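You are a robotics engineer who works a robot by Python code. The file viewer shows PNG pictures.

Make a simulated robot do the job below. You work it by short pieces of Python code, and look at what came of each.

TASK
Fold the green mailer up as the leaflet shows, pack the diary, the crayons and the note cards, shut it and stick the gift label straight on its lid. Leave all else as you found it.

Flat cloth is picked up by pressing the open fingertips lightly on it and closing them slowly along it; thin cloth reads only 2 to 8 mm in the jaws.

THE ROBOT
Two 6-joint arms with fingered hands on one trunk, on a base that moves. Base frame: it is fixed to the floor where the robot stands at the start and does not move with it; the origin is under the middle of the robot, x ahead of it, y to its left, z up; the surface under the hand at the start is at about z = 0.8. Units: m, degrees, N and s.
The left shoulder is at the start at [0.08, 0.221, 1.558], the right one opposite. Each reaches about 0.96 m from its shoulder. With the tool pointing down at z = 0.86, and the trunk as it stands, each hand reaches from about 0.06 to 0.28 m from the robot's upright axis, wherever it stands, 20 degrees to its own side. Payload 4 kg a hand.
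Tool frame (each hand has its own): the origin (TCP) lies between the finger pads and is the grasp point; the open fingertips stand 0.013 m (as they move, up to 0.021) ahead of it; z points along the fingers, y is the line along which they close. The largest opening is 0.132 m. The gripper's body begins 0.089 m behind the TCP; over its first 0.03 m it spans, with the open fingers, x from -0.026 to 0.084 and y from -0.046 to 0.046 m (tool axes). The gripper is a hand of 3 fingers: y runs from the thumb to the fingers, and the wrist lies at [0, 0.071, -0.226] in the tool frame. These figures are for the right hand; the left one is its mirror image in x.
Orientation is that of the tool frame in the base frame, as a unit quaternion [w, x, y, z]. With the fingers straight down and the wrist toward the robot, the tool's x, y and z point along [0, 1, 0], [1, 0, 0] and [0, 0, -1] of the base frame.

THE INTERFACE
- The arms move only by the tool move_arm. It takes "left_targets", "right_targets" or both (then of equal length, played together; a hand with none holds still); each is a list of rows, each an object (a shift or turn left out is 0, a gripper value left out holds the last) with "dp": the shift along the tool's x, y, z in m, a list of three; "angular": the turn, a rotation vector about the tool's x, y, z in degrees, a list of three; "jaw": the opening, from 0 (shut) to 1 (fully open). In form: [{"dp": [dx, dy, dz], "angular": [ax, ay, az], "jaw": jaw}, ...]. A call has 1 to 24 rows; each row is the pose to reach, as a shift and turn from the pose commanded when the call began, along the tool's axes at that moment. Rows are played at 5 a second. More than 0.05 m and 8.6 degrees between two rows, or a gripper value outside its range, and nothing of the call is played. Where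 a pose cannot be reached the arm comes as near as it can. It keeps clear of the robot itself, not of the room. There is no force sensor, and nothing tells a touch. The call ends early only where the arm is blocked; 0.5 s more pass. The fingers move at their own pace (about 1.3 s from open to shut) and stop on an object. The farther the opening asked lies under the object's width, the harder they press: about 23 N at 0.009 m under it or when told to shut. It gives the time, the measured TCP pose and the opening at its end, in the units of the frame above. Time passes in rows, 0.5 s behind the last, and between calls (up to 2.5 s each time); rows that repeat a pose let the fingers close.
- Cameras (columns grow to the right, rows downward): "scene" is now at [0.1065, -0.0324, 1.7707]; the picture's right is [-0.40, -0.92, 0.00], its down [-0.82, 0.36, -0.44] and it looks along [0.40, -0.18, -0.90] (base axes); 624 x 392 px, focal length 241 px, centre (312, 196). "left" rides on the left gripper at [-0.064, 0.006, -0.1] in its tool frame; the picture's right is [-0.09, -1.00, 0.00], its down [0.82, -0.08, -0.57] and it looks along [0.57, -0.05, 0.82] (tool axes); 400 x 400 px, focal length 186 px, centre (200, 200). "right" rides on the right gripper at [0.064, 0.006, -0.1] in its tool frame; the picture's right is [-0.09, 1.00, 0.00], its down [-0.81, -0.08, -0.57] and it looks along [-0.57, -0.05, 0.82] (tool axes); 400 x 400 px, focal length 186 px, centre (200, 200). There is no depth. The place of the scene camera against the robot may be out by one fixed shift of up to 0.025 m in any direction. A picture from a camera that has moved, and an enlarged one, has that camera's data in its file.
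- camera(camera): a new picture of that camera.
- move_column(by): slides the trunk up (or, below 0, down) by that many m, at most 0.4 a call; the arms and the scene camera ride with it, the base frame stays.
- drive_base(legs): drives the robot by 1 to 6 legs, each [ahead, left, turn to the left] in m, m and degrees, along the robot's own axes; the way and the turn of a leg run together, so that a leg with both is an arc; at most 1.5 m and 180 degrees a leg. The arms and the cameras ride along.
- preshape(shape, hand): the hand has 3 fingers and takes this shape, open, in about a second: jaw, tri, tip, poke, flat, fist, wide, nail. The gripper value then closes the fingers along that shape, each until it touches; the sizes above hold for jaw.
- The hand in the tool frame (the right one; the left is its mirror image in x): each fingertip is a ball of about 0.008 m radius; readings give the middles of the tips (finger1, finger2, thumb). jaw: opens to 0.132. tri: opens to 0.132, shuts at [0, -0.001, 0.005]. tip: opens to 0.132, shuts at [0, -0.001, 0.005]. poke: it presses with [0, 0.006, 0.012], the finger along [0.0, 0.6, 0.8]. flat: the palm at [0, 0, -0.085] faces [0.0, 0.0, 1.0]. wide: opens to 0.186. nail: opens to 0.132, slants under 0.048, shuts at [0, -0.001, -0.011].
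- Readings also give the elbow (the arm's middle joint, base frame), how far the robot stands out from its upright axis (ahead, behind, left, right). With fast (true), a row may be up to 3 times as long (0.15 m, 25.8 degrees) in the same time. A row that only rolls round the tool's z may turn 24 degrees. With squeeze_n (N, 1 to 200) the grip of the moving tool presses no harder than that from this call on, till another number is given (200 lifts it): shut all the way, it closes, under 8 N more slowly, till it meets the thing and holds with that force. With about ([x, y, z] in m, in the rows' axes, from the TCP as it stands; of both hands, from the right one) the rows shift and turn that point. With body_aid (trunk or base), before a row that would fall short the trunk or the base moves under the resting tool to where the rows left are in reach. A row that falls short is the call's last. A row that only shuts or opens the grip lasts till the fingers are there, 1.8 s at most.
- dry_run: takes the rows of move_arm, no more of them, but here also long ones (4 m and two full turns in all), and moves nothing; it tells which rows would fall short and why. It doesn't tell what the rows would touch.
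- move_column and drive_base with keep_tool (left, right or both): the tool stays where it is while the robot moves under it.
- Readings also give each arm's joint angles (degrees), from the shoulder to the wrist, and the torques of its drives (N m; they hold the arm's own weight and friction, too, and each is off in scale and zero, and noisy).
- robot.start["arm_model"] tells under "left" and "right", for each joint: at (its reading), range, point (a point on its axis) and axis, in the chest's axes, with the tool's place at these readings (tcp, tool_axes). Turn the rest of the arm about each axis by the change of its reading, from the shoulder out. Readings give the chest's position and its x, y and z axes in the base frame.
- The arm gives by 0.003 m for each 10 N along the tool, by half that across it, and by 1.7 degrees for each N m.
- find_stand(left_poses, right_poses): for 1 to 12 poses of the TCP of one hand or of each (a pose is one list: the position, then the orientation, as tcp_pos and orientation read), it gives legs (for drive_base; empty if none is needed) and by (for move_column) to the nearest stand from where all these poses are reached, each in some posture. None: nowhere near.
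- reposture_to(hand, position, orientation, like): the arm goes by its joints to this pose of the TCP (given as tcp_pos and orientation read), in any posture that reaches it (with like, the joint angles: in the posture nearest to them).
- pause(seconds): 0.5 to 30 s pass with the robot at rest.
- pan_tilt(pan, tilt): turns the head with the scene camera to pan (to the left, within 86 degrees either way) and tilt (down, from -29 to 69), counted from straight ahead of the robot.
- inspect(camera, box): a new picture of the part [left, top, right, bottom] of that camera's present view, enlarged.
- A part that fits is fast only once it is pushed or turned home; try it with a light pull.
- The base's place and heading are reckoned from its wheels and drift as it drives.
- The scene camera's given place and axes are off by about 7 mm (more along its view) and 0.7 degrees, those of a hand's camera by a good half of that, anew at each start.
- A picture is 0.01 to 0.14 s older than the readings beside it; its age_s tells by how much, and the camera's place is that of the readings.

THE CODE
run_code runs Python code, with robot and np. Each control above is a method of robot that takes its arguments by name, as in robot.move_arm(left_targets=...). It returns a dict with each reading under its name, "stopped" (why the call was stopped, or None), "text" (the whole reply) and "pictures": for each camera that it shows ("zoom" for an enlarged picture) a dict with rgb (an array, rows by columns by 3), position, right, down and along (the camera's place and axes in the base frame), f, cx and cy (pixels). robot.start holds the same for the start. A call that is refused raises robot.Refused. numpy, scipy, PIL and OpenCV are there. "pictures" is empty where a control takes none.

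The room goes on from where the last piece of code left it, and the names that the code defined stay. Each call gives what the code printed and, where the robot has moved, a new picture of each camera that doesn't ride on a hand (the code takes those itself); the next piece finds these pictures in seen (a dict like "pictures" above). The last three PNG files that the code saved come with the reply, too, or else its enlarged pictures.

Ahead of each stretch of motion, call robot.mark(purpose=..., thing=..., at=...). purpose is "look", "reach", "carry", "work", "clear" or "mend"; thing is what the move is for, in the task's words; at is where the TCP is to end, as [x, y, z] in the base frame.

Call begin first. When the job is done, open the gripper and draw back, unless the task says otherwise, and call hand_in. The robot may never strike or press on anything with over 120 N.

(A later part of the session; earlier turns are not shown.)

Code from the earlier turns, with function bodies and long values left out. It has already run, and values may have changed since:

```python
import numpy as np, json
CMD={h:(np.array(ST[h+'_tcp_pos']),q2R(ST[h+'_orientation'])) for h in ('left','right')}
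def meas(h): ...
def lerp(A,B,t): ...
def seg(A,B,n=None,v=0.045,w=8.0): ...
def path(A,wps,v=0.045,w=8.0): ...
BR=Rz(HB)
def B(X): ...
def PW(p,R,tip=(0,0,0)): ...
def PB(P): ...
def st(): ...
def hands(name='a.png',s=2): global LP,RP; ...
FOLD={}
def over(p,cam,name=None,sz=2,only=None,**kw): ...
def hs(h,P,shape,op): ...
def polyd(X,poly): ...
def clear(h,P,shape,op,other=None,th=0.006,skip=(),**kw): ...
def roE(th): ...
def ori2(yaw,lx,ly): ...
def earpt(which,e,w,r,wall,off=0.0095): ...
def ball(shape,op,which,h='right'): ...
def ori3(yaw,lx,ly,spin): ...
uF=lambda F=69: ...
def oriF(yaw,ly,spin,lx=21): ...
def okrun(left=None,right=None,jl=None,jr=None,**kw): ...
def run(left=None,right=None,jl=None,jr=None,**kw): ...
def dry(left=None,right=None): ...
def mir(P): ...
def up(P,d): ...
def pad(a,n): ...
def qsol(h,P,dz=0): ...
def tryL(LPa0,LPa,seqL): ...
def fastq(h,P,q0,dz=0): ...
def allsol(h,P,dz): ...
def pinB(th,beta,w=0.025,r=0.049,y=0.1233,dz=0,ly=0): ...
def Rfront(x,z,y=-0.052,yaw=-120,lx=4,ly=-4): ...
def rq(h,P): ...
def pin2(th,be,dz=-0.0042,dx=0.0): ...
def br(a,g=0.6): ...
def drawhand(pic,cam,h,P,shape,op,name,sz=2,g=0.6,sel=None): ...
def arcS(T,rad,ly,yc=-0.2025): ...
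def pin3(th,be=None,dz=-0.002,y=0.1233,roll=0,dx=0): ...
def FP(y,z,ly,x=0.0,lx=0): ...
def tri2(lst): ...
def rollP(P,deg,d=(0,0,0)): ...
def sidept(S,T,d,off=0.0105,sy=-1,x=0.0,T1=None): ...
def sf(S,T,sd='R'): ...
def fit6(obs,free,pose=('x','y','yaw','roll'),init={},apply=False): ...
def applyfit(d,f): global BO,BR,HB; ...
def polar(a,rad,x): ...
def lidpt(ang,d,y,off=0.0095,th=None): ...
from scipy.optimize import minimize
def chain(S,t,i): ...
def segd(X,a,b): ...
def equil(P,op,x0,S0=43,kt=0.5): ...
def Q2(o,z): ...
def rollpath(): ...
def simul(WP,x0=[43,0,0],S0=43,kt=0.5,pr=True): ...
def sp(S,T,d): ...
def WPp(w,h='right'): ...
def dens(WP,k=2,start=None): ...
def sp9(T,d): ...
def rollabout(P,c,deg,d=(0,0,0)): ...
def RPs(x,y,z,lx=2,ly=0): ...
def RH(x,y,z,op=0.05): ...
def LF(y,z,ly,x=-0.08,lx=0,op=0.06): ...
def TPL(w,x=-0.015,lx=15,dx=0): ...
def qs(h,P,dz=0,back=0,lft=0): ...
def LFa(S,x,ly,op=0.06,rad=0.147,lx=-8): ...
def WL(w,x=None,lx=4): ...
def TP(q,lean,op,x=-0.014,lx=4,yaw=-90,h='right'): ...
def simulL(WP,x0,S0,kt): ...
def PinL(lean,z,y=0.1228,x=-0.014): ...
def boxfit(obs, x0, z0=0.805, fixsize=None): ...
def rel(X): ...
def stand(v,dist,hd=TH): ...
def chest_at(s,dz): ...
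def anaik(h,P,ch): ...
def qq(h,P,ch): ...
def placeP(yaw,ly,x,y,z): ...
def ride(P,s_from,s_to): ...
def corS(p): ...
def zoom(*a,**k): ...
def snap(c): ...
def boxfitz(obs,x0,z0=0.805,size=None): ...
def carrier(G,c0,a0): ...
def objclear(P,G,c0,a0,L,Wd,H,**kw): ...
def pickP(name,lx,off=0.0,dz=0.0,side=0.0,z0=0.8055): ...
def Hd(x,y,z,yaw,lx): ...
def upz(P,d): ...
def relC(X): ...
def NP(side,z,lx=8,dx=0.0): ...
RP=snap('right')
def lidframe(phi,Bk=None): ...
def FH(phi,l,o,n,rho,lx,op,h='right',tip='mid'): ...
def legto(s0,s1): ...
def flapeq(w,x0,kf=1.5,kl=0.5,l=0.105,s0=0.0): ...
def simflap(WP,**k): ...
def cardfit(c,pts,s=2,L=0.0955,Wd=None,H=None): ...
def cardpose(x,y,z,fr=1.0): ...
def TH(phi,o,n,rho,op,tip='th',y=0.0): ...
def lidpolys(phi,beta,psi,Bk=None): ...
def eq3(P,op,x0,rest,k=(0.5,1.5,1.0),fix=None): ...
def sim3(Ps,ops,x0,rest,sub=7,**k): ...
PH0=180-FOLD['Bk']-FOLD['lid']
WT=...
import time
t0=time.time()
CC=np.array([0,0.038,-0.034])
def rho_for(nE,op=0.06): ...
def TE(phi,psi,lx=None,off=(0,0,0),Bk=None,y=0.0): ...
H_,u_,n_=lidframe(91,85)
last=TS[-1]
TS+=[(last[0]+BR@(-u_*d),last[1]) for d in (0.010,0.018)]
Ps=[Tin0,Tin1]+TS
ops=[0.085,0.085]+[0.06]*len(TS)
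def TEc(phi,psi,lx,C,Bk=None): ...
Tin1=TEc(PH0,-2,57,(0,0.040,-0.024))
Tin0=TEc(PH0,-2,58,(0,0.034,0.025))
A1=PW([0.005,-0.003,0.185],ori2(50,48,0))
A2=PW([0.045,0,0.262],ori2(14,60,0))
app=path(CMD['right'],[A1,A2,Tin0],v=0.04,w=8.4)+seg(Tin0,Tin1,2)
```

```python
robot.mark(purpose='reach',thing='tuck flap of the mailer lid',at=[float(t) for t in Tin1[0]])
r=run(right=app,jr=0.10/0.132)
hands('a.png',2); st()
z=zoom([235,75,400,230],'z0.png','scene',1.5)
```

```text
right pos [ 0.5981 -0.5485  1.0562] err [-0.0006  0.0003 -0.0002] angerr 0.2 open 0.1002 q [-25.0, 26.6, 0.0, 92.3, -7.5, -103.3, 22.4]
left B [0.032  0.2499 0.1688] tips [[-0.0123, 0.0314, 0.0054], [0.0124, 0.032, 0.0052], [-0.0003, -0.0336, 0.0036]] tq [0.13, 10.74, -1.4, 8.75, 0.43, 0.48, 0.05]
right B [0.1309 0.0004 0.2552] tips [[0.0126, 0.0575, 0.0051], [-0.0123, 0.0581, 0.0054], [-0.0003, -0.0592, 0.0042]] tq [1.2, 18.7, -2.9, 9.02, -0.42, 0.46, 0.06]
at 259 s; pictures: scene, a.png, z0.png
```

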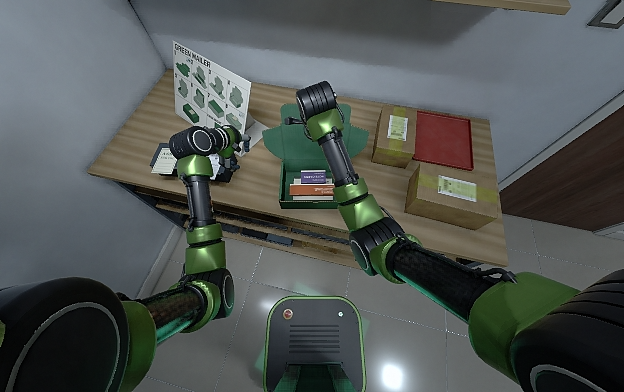

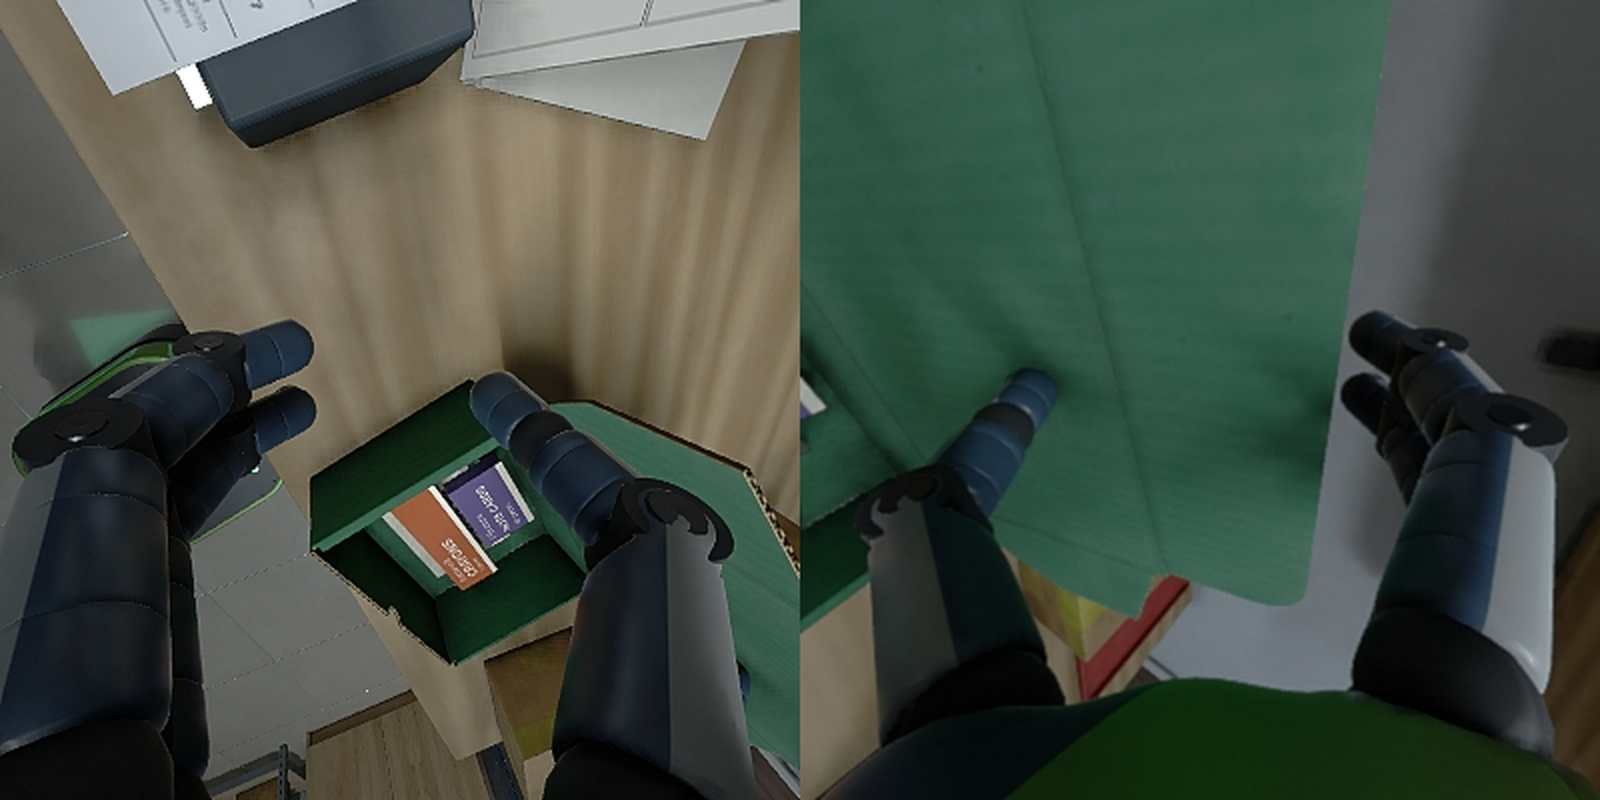

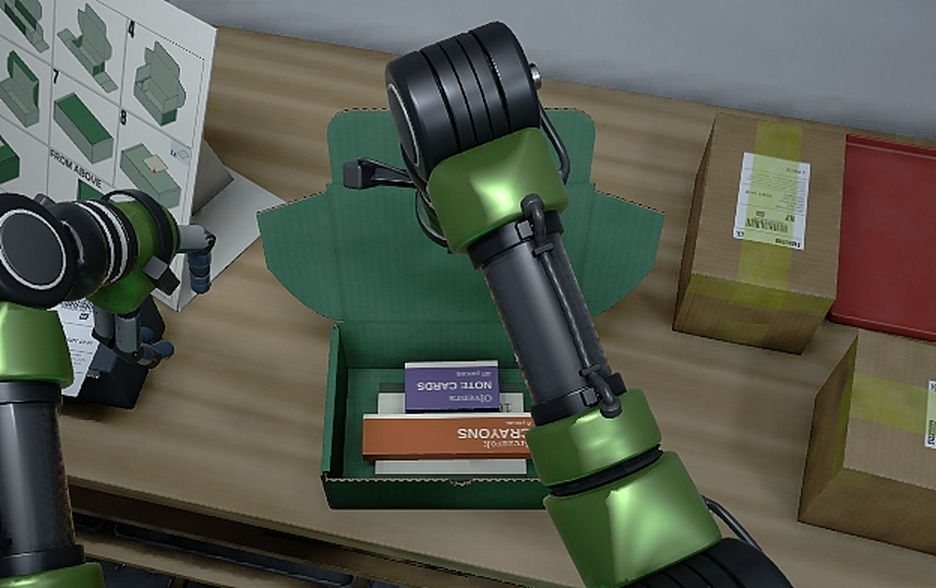

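```python
over(RP,'right','o.png',2,only=['lid','tuck','dR'])
robot.mark(purpose='work',thing='tuck flap of the mailer lid',at=[float(t) for t in TS[5][0]])
rr=[lerp(Tin1,TS[0],0.33),lerp(Tin1,TS[0],0.66),TS[0]]+path(TS[0],TS[1:6],w=8.5)
jj=[0.082,0.068,0.06]+[0.06]*(len(rr)-3)
r=run(right=rr,jr=[j/0.132 for j in jj])
hands('a.png',2); st()
z=zoom([235,75,400,230],'z0.png','scene',1.5)
```

```text
right pos [ 0.5417 -0.5503  1.0527] err [0.0006 0.0027 0.0057] angerr 0.2 open 0.0508 q [-33.1, 3.7, 0.0, 102.2, -29.5, -61.4, 36.7]
left B [0.0318 0.2497 0.169 ] tips [[-0.0123, 0.0314, 0.0054], [0.0124, 0.032, 0.0052], [-0.0003, -0.0336, 0.0036]] tq [-0.93, 11.67, -1.28, 9.22, 0.41, 0.54, 0.08]
right B [0.0746 0.0027 0.2517] tips [[0.011, 0.0376, 0.0047], [-0.0116, 0.0386, 0.0052], [0.0006, -0.0275, 0.0026]] tq [1.13, 6.48, -2.57, 3.46, 0.36, -0.89, -0.01]
at 262 s; pictures: scene, o.png, a.png, z0.png
```

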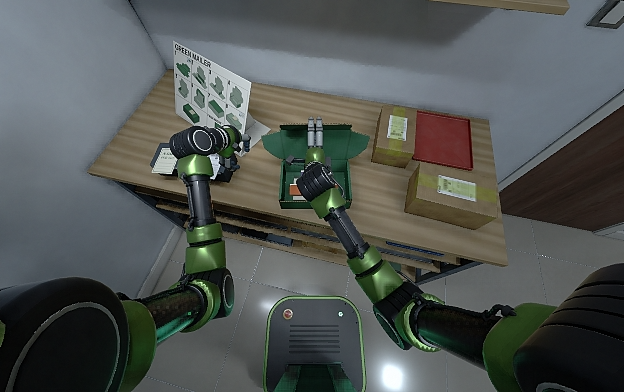

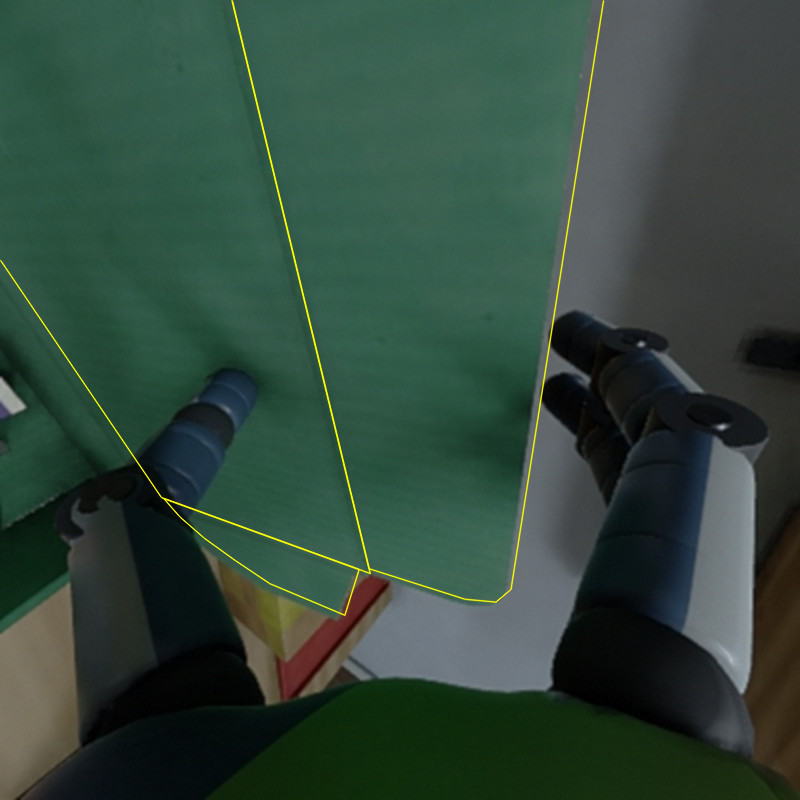

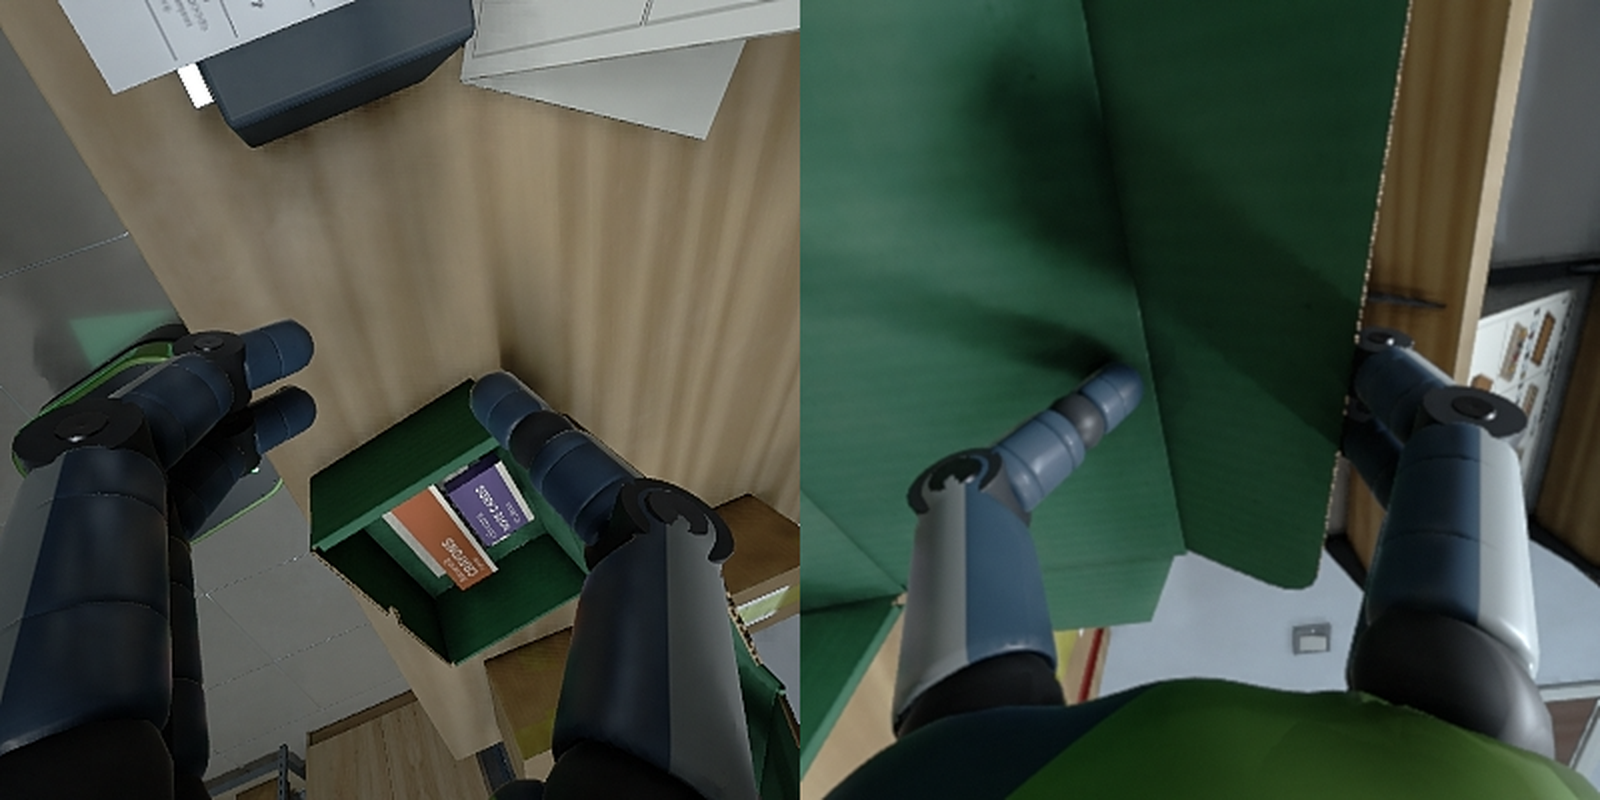

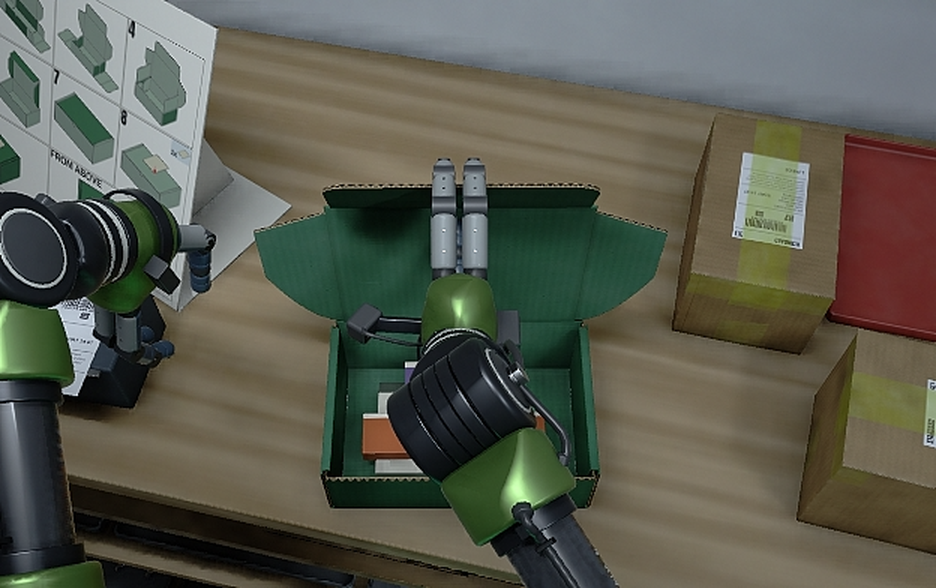

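```python
obs=[(z,'scene',1.5,[('lid',.3167,.1145,325,208),('lid',.3167,-.1145,597,208),('dL',.288,.181,255,229),('dR',.288,-.181,667,231),('front',-.1567,.1233,322,478),('front',-.1567,-.1233,598,478),('base',-.0815,.1233,331,507),('base',-.0815,-.1233,588,507),('back',.1567,.1233,331,320),('back',.1567,-.1233,583,321)]),
 (RP,'right',2,[('lid',.3167,-.1145,386,551),('dR',.288,-.181,350,622),('tuck',.381,-.104,512,584)])]
d,f=fit6(obs,['Bk','lid','tuck','F'],pose=('x','y','yaw'),init={'tuck':50,'lid':5})
ff={k:f[k] for k in ['Bk','lid','tuck','F']}
over(RP,'right','o.png',2,only=['lid','tuck','dR'],**ff)
over(z,'scene','b.png',2,only=['lid','tuck','dR','dL','front','back'],**ff)
print(clear('right',meas('right'),'jaw',0.06,th=0.006,**ff))
```

```text
{'x': 0.9, 'y': 1.1, 'yaw': -0.4} {'Bk': 82.9, 'lid': 7.4, 'tuck': 27.6, 'F': 85.8}
[0.8, -0.2, -0.9, 0.5, -0.8, 1.5, 0.4, 0.8, 2.0, -0.5, -3.4, 0.7, 2.7, -0.3, -4.6, 0.9, 5.4, 0.1, -0.8, -0.0, 2.9, 0.4, 5.3, -3.5, -0.5, -0.1]
['lid-thtip -0', 'tuck-f2mid -8', 'tuck-f1mid -8', 'tuck-f2dist -7']
at 262 s; pictures: o.png, b.png
```

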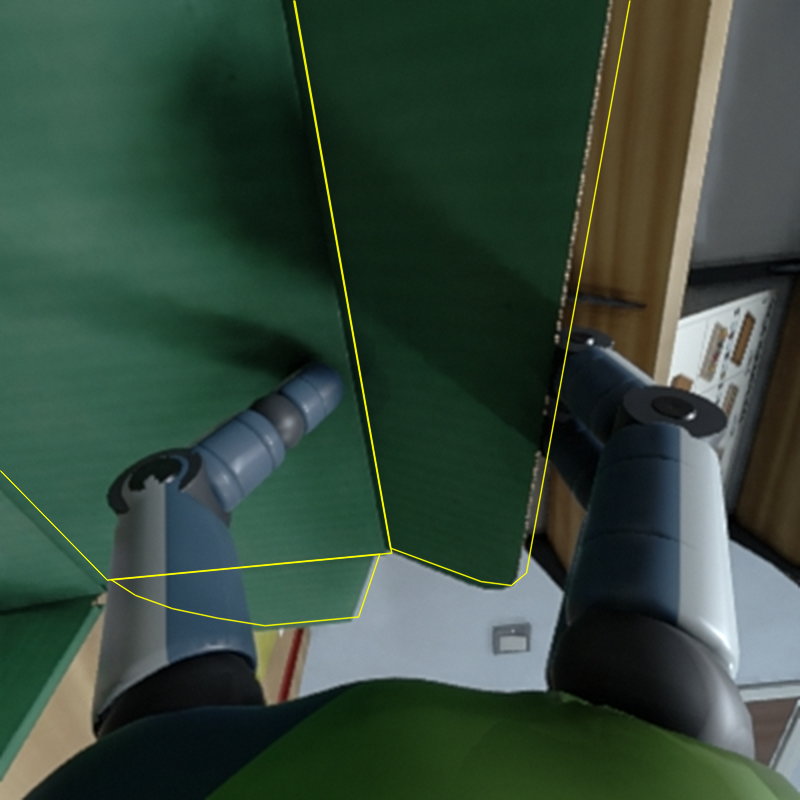

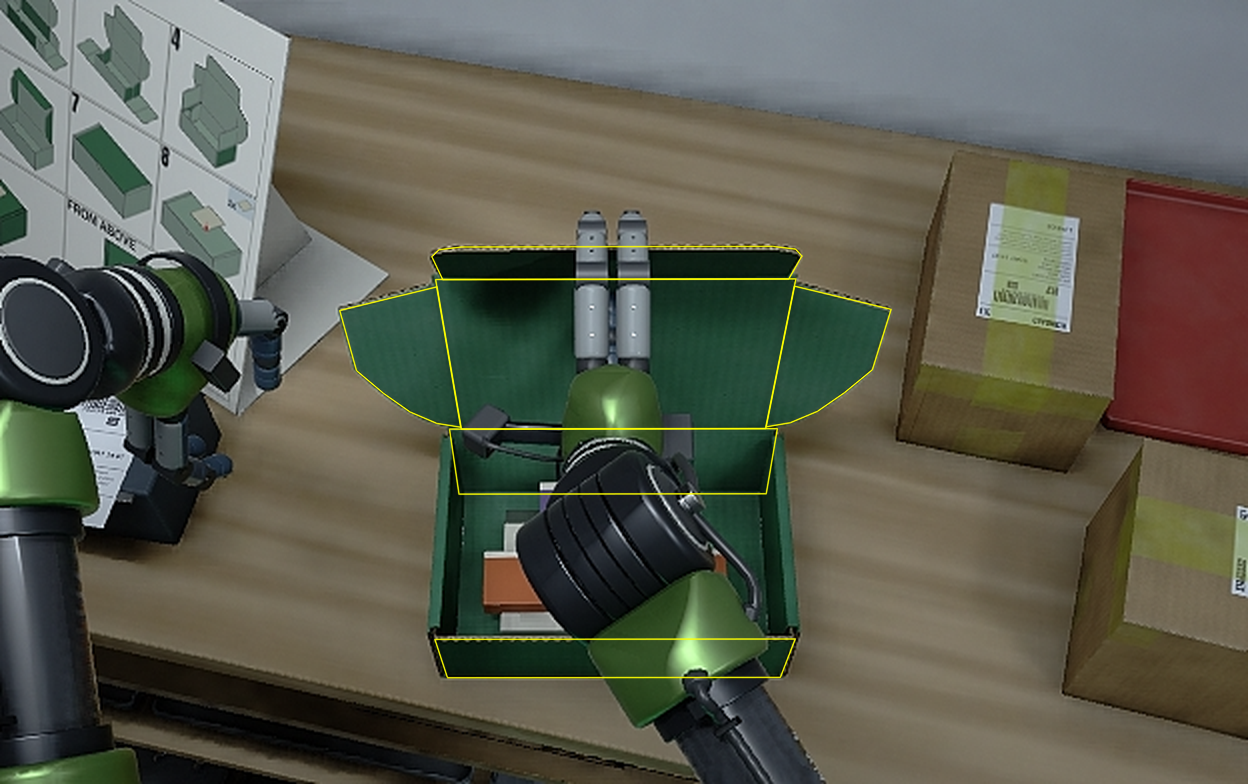

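```python
FOLD.update(Bk=83.0,lid=7.0,tuck=32.0)
def TEq(phi,psi,lx,C,Bk=83):
    H,u,nn=lidframe(phi,Bk); p=np.radians(psi); E=H+(0.16+0.07*np.cos(p))*u+0.07*np.sin(p)*nn
    return PW(E,ori2(0,lx,0),C)
H_,u_,n_=lidframe(90,83); E_=H_+(0.16+0.07*np.cos(np.radians(32)))*u_+0.07*np.sin(np.radians(32))*n_
pm,Rm=PB(meas('right')); print('edge in tool',Rm.T@(E_-pm)); print(PB(CMD['right'])[0])
C2=(0,0.036,-0.022)
T2=[TEq(90,48,94,C2),TEq(90,60,98,C2),TEq(90,72,102,C2),TEq(90,84,106,C2)]
for P in T2: print(np.round(PB(P)[0],4),qs('right',P),'thumb',np.round(B(P[0]+P[1]@ball('jaw',0.06,'th')),3),'f',np.round(B(P[0]+P[1]@ball('jaw',0.06,'ff')),3))
def TF(phi,psi,s,lx,op=0.06,Bk=83):
    H,u,nn=lidframe(phi,Bk); p=np.radians(psi); tv=u*np.cos(p)+nn*np.sin(p); tn=u*np.sin(p)-nn*np.cos(p)
    return PW(H+0.16*u+s*tv+0.0098*tn,ori2(0,lx,0),ball('jaw',op,'ff'))
T3=[TF(90,97,0.043,108),TF(90,110,0.043,110)]
for P in T3: print(np.round(PB(P)[0],4),qs('right',P),'thumb',np.round(B(P[0]+P[1]@ball('jaw',0.06,'th')),3),clear('right',P,'jaw',0.06,th=0.008,tuck=110))
```

```text
edge in tool [-0.0026  0.0448 -0.0189]
[0.0738 0.     0.246 ]
[0.0631 0.     0.2486] [2, 102, -60, 38] thumb [ 0.071 -0.     0.211] f [ 0.065 -0.     0.287]
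[0.0568 0.     0.2386] [0, 100, -54, 43] thumb [ 0.067 -0.     0.202] f [0.057 0.    0.277]
[0.0531 0.     0.2271] [0, 96, -48, 50] thumb [0.066 0.    0.191] f [0.05  0.    0.265]
[ 0.0521 -0.      0.2149] [0, 91, -42, 59] thumb [ 0.067 -0.     0.18 ] f [ 0.046 -0.     0.253]
[0.0538 0.     0.2029] [0, 87, -39, 65] thumb [0.07  0.    0.168] []
[ 0.0552 -0.      0.1932] [1, 84, -37, 71] thumb [ 0.073 -0.     0.159] ['tuck-f1tip 2', 'tuck-f2tip 2', 'tuck-f2dist 6']
at 262 s; pictures: none, as the robot has not moved
```

```python
robot.mark(purpose='work',thing='tuck flap of the mailer lid',at=[float(t) for t in T2[-1][0]])
r=run(right=path(CMD['right'],T2),jr=0.06/0.132)
hands('a.png',2); st()
z=zoom([235,75,400,230],'z0.png','scene',1.5)
over(RP,'right','o.png',2,only=['lid','tuck','dR'],tuck=84)
```

```text
right pos [ 0.5193 -0.5542  1.0191] err [-0.0002  0.0004  0.0032] angerr 0.3 open 0.0598 q [-35.5, -0.7, 0.0, 92.5, -51.2, -42.7, 58.3]
left B [0.0318 0.2497 0.1691] tips [[-0.0123, 0.0314, 0.0054], [0.0124, 0.032, 0.0052], [-0.0003, -0.0336, 0.0036]] tq [-0.59, 11.45, -1.1, 9.41, 0.37, 0.58, 0.17]
right B [0.0519 0.0004 0.2181] tips [[0.0127, 0.0366, 0.0056], [-0.012, 0.0366, 0.0048], [-0.0001, -0.0396, 0.0036]] tq [2.12, 7.63, -2.66, 6.38, -0.24, -0.15, 0.06]
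at 263 s; pictures: scene, a.png, z0.png, o.png
```

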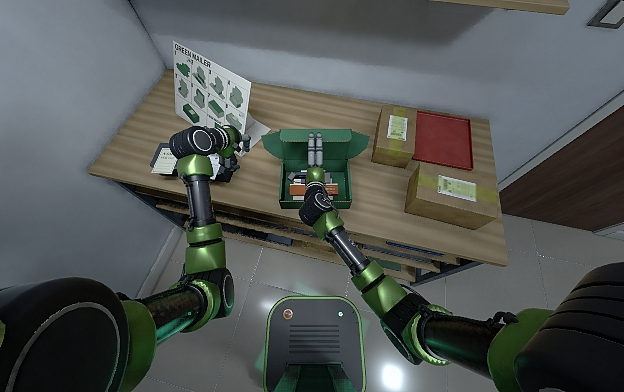

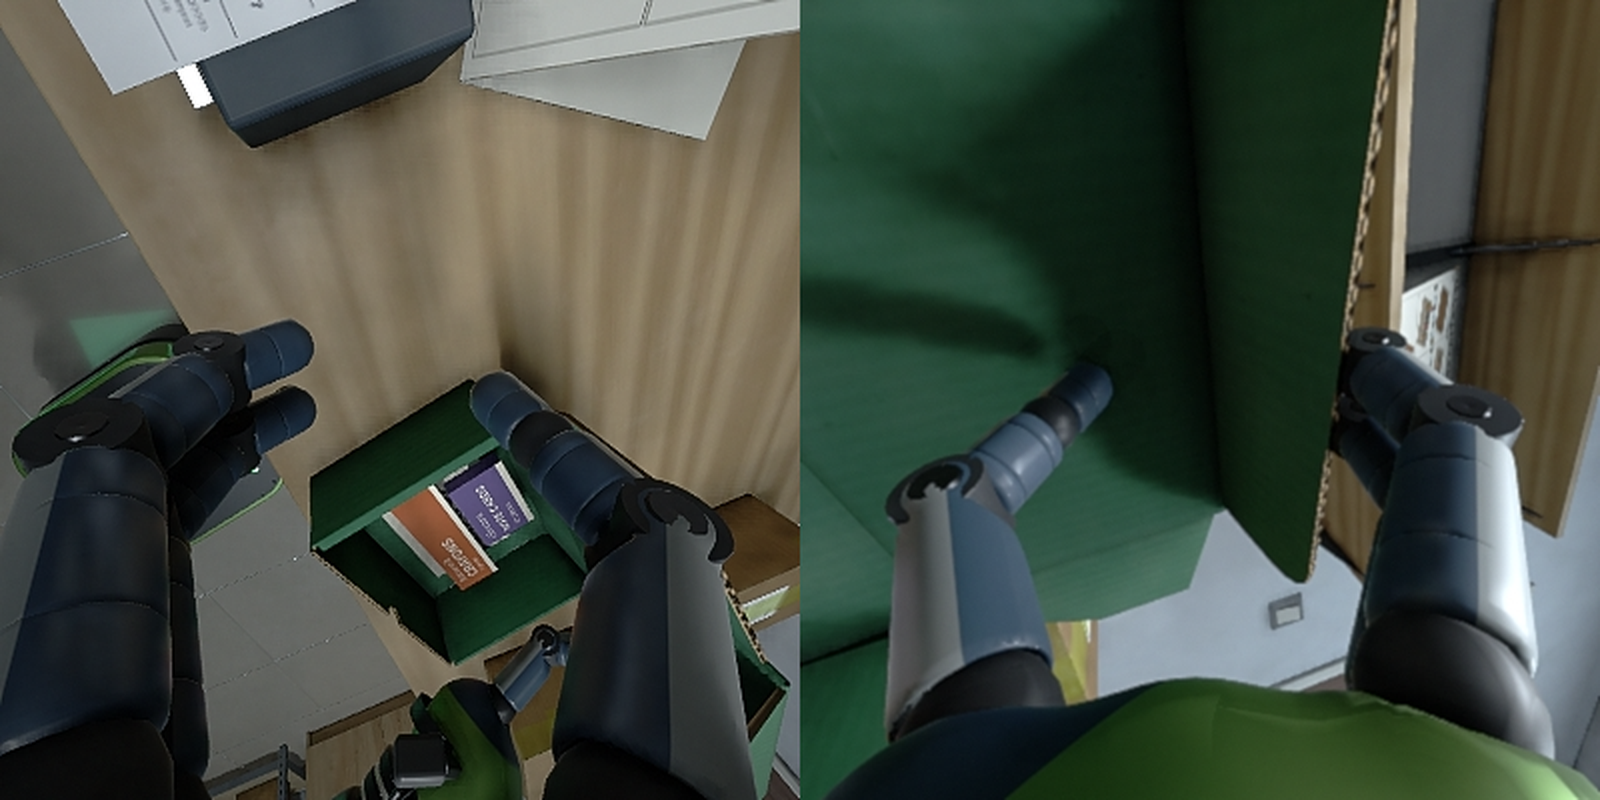

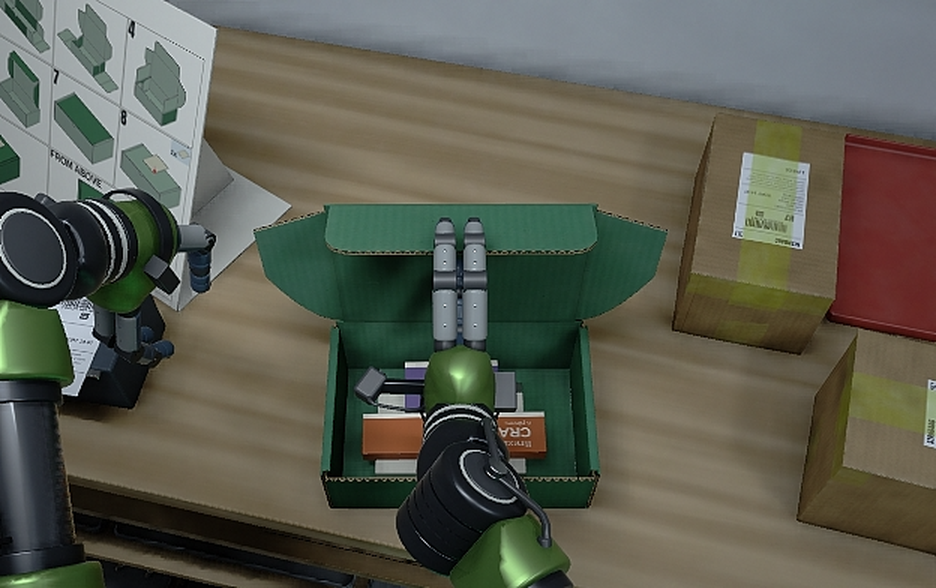

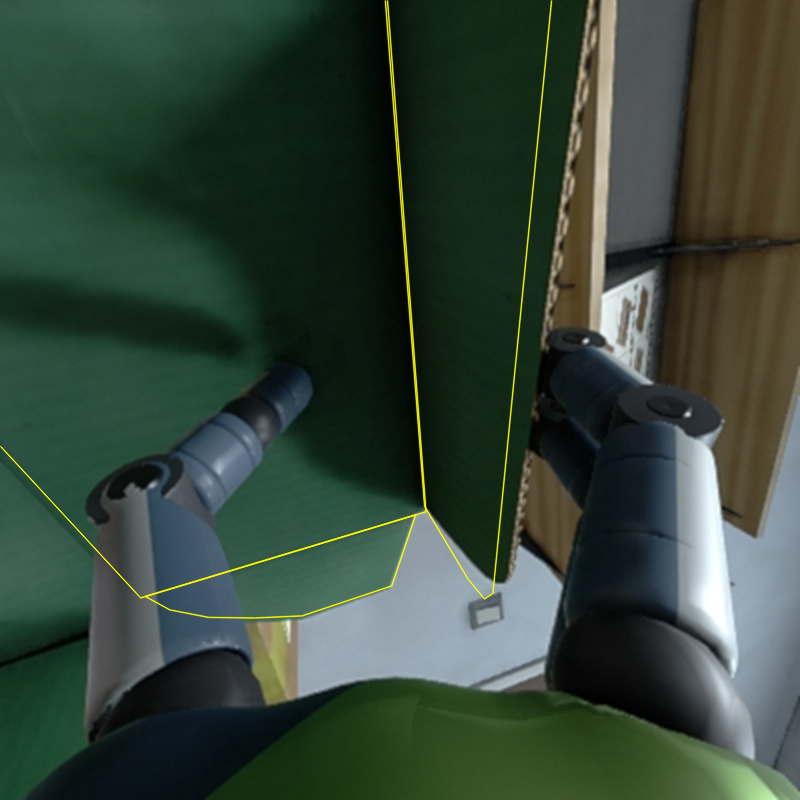

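```python
T3=[TF(90,97,0.044,108),TF(90,108,0.044,110),TF(90,119,0.044,112)]
for P in T3: print(np.round(PB(P)[0],4),qs('right',P),clear('right',P,'jaw',0.06,th=0.008,tuck=112))
robot.mark(purpose='work',thing='tuck flap of the mailer lid',at=[float(t) for t in T3[-1][0]])
r=run(right=T3,jr=0.06/0.132)
hands('a.png',2); st()
z=zoom([235,75,400,230],'z0.png','scene',1.5)
over(RP,'right','o.png',2,only=['lid','tuck','dR'],tuck=112)
```

```text
[ 0.0528 -0.      0.2028] [0, 88, -39, 65] []
[0.0541 0.     0.1944] [1, 84, -37, 71] ['tuck-f1tip 5', 'tuck-f2tip 5']
[ 0.057  -0.      0.1863] [2, 80, -35, 78] ['lid-thtip 6', 'tuck-f1tip -3', 'tuck-f2tip -3', 'tuck-f2dist 0']
right pos [ 0.5245 -0.552   0.9904] err [0.0001 0.0022 0.0031] angerr 0.1 open 0.0606 q [-35.1, 1.5, 0.0, 81.2, -69.6, -35.7, 77.5]
left B [0.0319 0.2497 0.169 ] tips [[-0.0123, 0.0314, 0.0054], [0.0124, 0.032, 0.0052], [-0.0003, -0.0336, 0.0036]] tq [-0.54, 11.11, -1.57, 8.6, 0.46, 0.48, 0.17]
right B [0.0573 0.0022 0.1894] tips [[0.0118, 0.038, 0.005], [-0.0127, 0.0378, 0.0053], [0.0002, -0.0392, 0.0039]] tq [-0.15, 9.44, -2.72, 6.87, -0.39, 0.11, 0.0]
at 264 s; pictures: scene, a.png, z0.png, o.png
```

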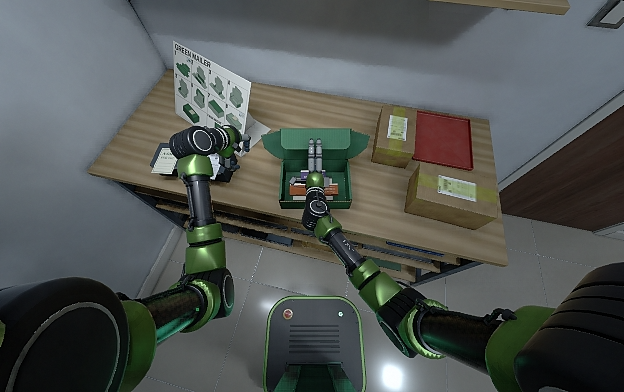

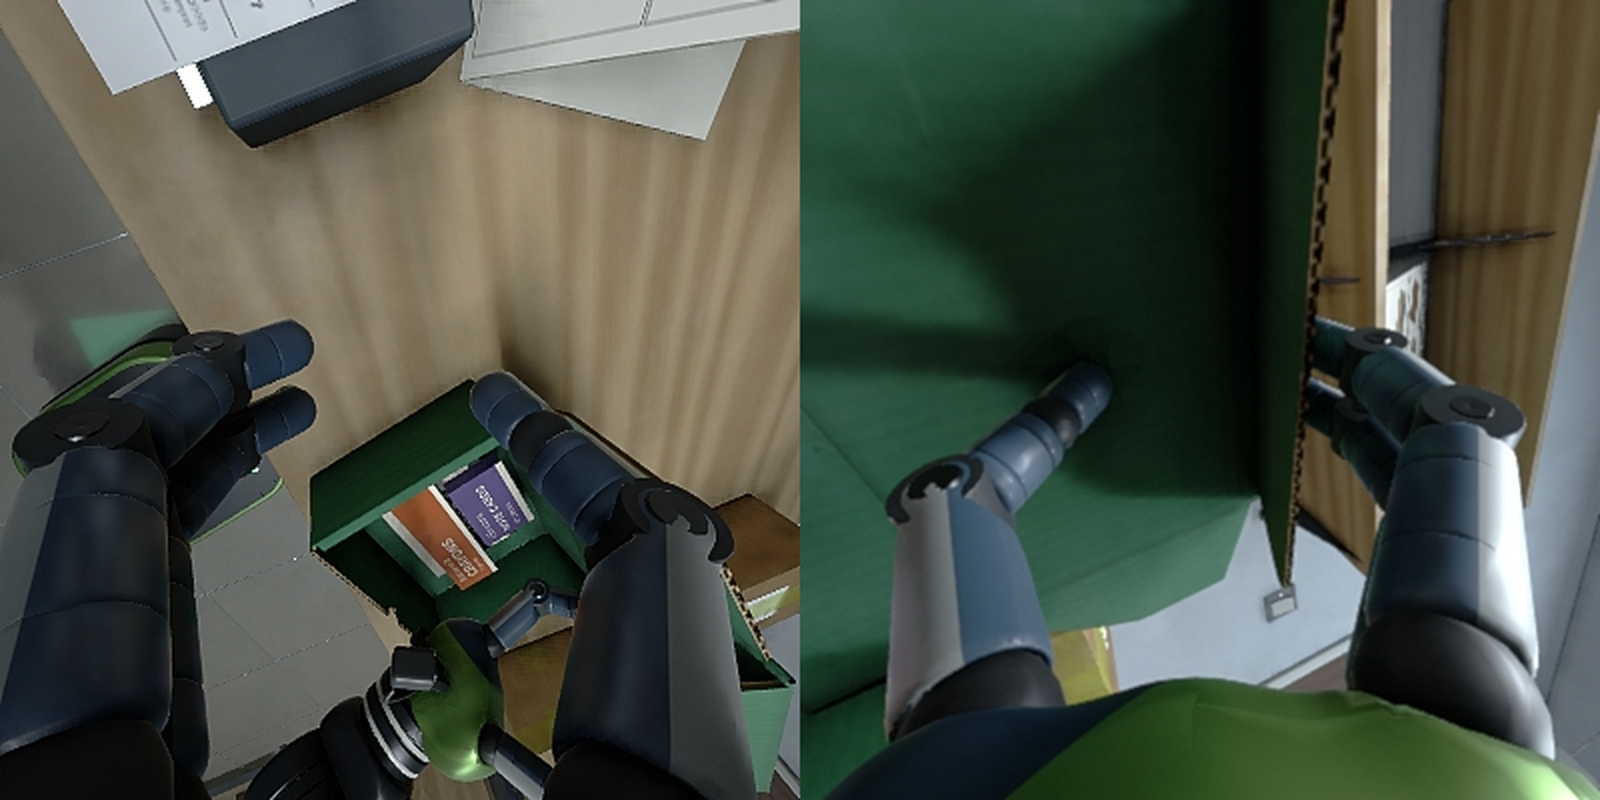

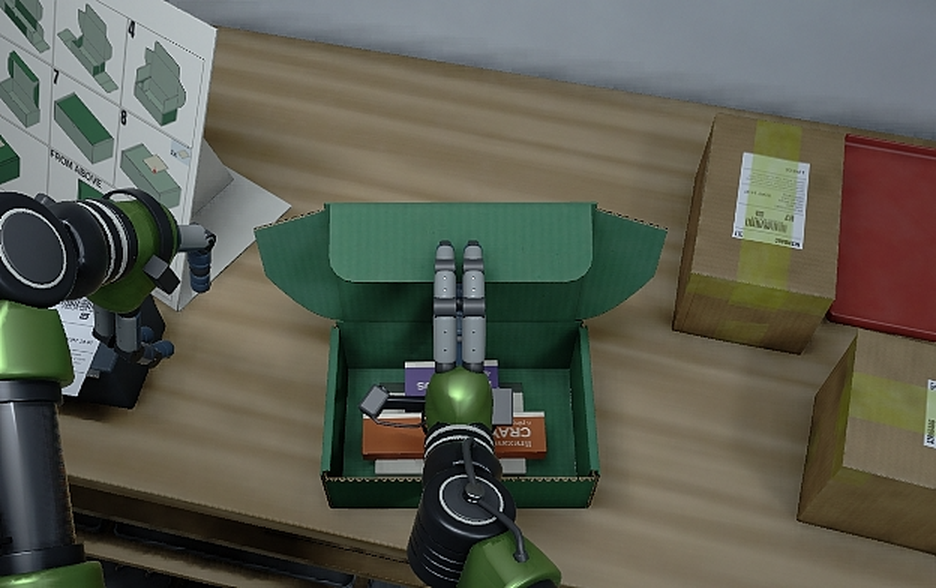

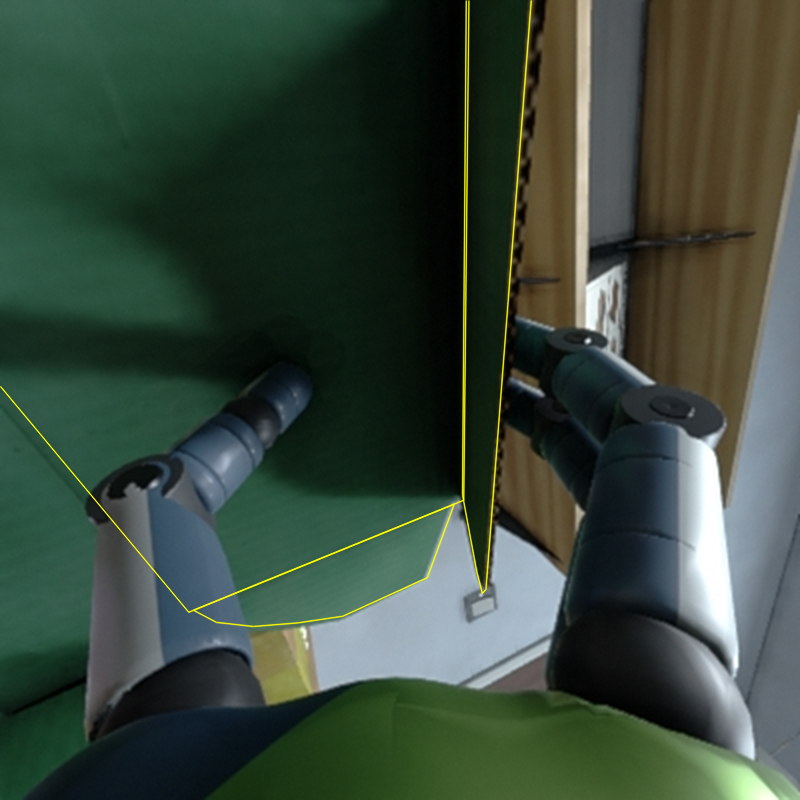

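```python
def FE(phi,beta,rho,lx,C,l=0.103,Bk=None):
    H,u,nn=lidframe(phi,Bk); b=np.radians(beta); E=H+l*u+0.0665*np.sin(b)*nn+np.array([0,-0.1145-0.0665*np.cos(b),0])
    return PW(E,ori2(-90,lx,-rho),C)
PHE=95
Fpre=FE(PHE,0,26,78,(0,0.033,0.035),Bk=83)
R1=[TEq(90,84,106,C2),TEq(91,66,100,C2),upz(TEq(92,58,96,C2),0.006)]
Rb=PW([0.0,-0.015,0.252],ori2(-12,90,0)); Rc_=PW([0.0,-0.075,0.215],ori2(-52,84,-10))
RR=path(CMD['right'],R1+[Rb,Rc_,Fpre],v=0.035,w=8.4)
jr=list(np.interp(np.arange(len(RR)),[0,2,3],[0.06,0.075,0.088]))
L0=CMD['left']; Lpre=mir(Fpre)
Lm=PW([0.03,0.20,0.185],ori2(115,50,18))
LL=path(L0,[Lm,Lpre],v=0.035,w=8.0); print(len(RR),len(LL))
LL=[L0]*(len(RR)-len(LL))+LL if len(LL)<len(RR) else LL
jl=list(np.interp(np.arange(len(LL)),[len(LL)-10,len(LL)-3],[0.05,0.088]))
for i,(P,Q) in enumerate(zip(RR,LL)):
    kw=dict(tuck=52,lid=2)
    print(i,np.round(PB(P)[0],3),qs('right',P),clear('right',P,'jaw',jr[i],other=('left',Q,'jaw',jl[i]),th=0.012,**kw),'|',np.round(PB(Q)[0],3),qs('left',Q),clear('left',Q,'jaw',jl[i],th=0.012,**kw))
print(okrun(left=LL,right=RR))
```

```text
17 13
0 [ 0.052 -0.     0.215] [0, 91, -42, 58] [] | [0.032 0.249 0.169] [9, 106, -71, 135] []
1 [0.058 0.    0.234] [1, 98, -51, 46] ['tuck-f1tip -6', 'tuck-f2tip -6', 'tuck-f2dist -1'] | [0.032 0.249 0.169] [9, 106, -71, 135] []
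2 [ 0.064 -0.     0.248] [2, 101, -57, 40] ['tuck-f1dist 4', 'tuck-f2dist 4', 'tuck-f1tip 7'] | [0.032 0.249 0.169] [9, 106, -71, 135] []
3 [ 0.032 -0.008  0.25 ] [-2, 108, -60, 41] [] | [0.032 0.249 0.169] [9, 106, -71, 135] []
4 [-0.    -0.015  0.252] [-7, 115, -62, 43] [] | [0.032 0.242 0.171] [6, 108, -69, 127] []
5 [ 0.    -0.025  0.246] [-9, 116, -58, 41] [] | [0.032 0.235 0.173] [4, 109, -67, 118] []
6 [-0.    -0.035  0.24 ] [-10, 117, -55, 38] [] | [0.031 0.228 0.176] [2, 109, -65, 108] []
7 [-0.    -0.045  0.233] [-11, 117, -53, 33] [] | [0.031 0.221 0.178] [0, 109, -65, 98] []
8 [ 0.    -0.055  0.227] [-12, 117, -51, 28] [] | [0.031 0.214 0.18 ] [-1, 108, -67, 87] []
9 [-0.    -0.065  0.221] [-13, 116, -51, 22] [] | [0.03  0.207 0.183] [-1, 106, -69, 77] []
10 [-0.    -0.075  0.215] [-13, 114, -52, 17] [] | [0.03  0.2   0.185] [-1, 104, -72, 68] []
11 [ 0.009 -0.09   0.211] [-12, 112, -57, 13] [] | [0.034 0.194 0.186] [-1, 102, -73, 59] []
12 [ 0.018 -0.106  0.206] [-9, 109, -63, 11] [] | [0.038 0.189 0.186] [-1, 100, -75, 49] []
13 [ 0.027 -0.121  0.202] [-7, 105, -68, 11] [] | [0.042 0.183 0.187] [-1, 98, -76, 40] []
14 [ 0.036 -0.136  0.197] [-4, 100, -74, 11] [] | [0.046 0.178 0.187] [0, 95, -78, 31] []
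15 [ 0.046 -0.151  0.193] [-1, 95, -78, 12] [] | [0.051 0.172 0.188] [1, 92, -80, 22] []
16 [ 0.055 -0.167  0.188] [3, 88, -83, 13] [] | [0.055 0.167 0.188] [2, 89, -82, 13] []
True
at 264 s; pictures: scene
```

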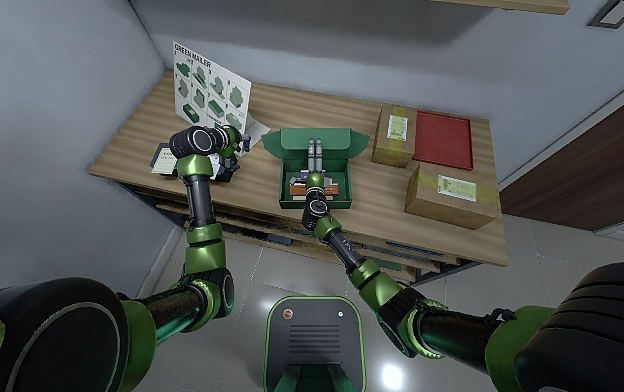

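```python
RR[2]=upz(RR[2],0.005); RR[3]=upz(RR[3],0.006)
robot.mark(purpose='reach',thing='dust flaps of the mailer lid',at=[float(t) for t in Fpre[0]])
r=run(left=LL,right=RR,jl=[j/0.132 for j in jl],jr=[j/0.132 for j in jr])
hands('a.png',2); st()
z=zoom([235,85,400,230],'z0.png','scene',1.5)
```

```text
left pos [ 0.5122 -0.3895  0.9884] err [ 0.0022 -0.0013 -0.0009] angerr 0.3 open 0.0868 q [15.6, 1.7, 0.0, 89.7, 85.2, -82.0, 12.9]
right pos [ 0.5347 -0.7211  0.991 ] err [ 0.0004 -0.0004  0.0017] angerr 0.2 open 0.0876 q [16.5, 1.8, 0.0, 90.3, 84.9, -83.1, 13.7]
left B [0.0569 0.1652 0.1874] tips [[-0.0118, 0.0522, 0.0045], [0.0115, 0.0511, 0.0057], [0.0009, -0.0531, 0.0038]] tq [-0.18, 9.28, -2.05, 9.35, 0.88, -0.03, 0.07]
right B [ 0.0551 -0.1672  0.19  ] tips [[0.012, 0.0527, 0.0047], [-0.012, 0.0516, 0.0052], [0.0, -0.0528, 0.0041]] tq [1.18, 10.54, -3.12, 9.44, 0.72, 0.07, -0.12]
at 269 s; pictures: scene, a.png, z0.png
```

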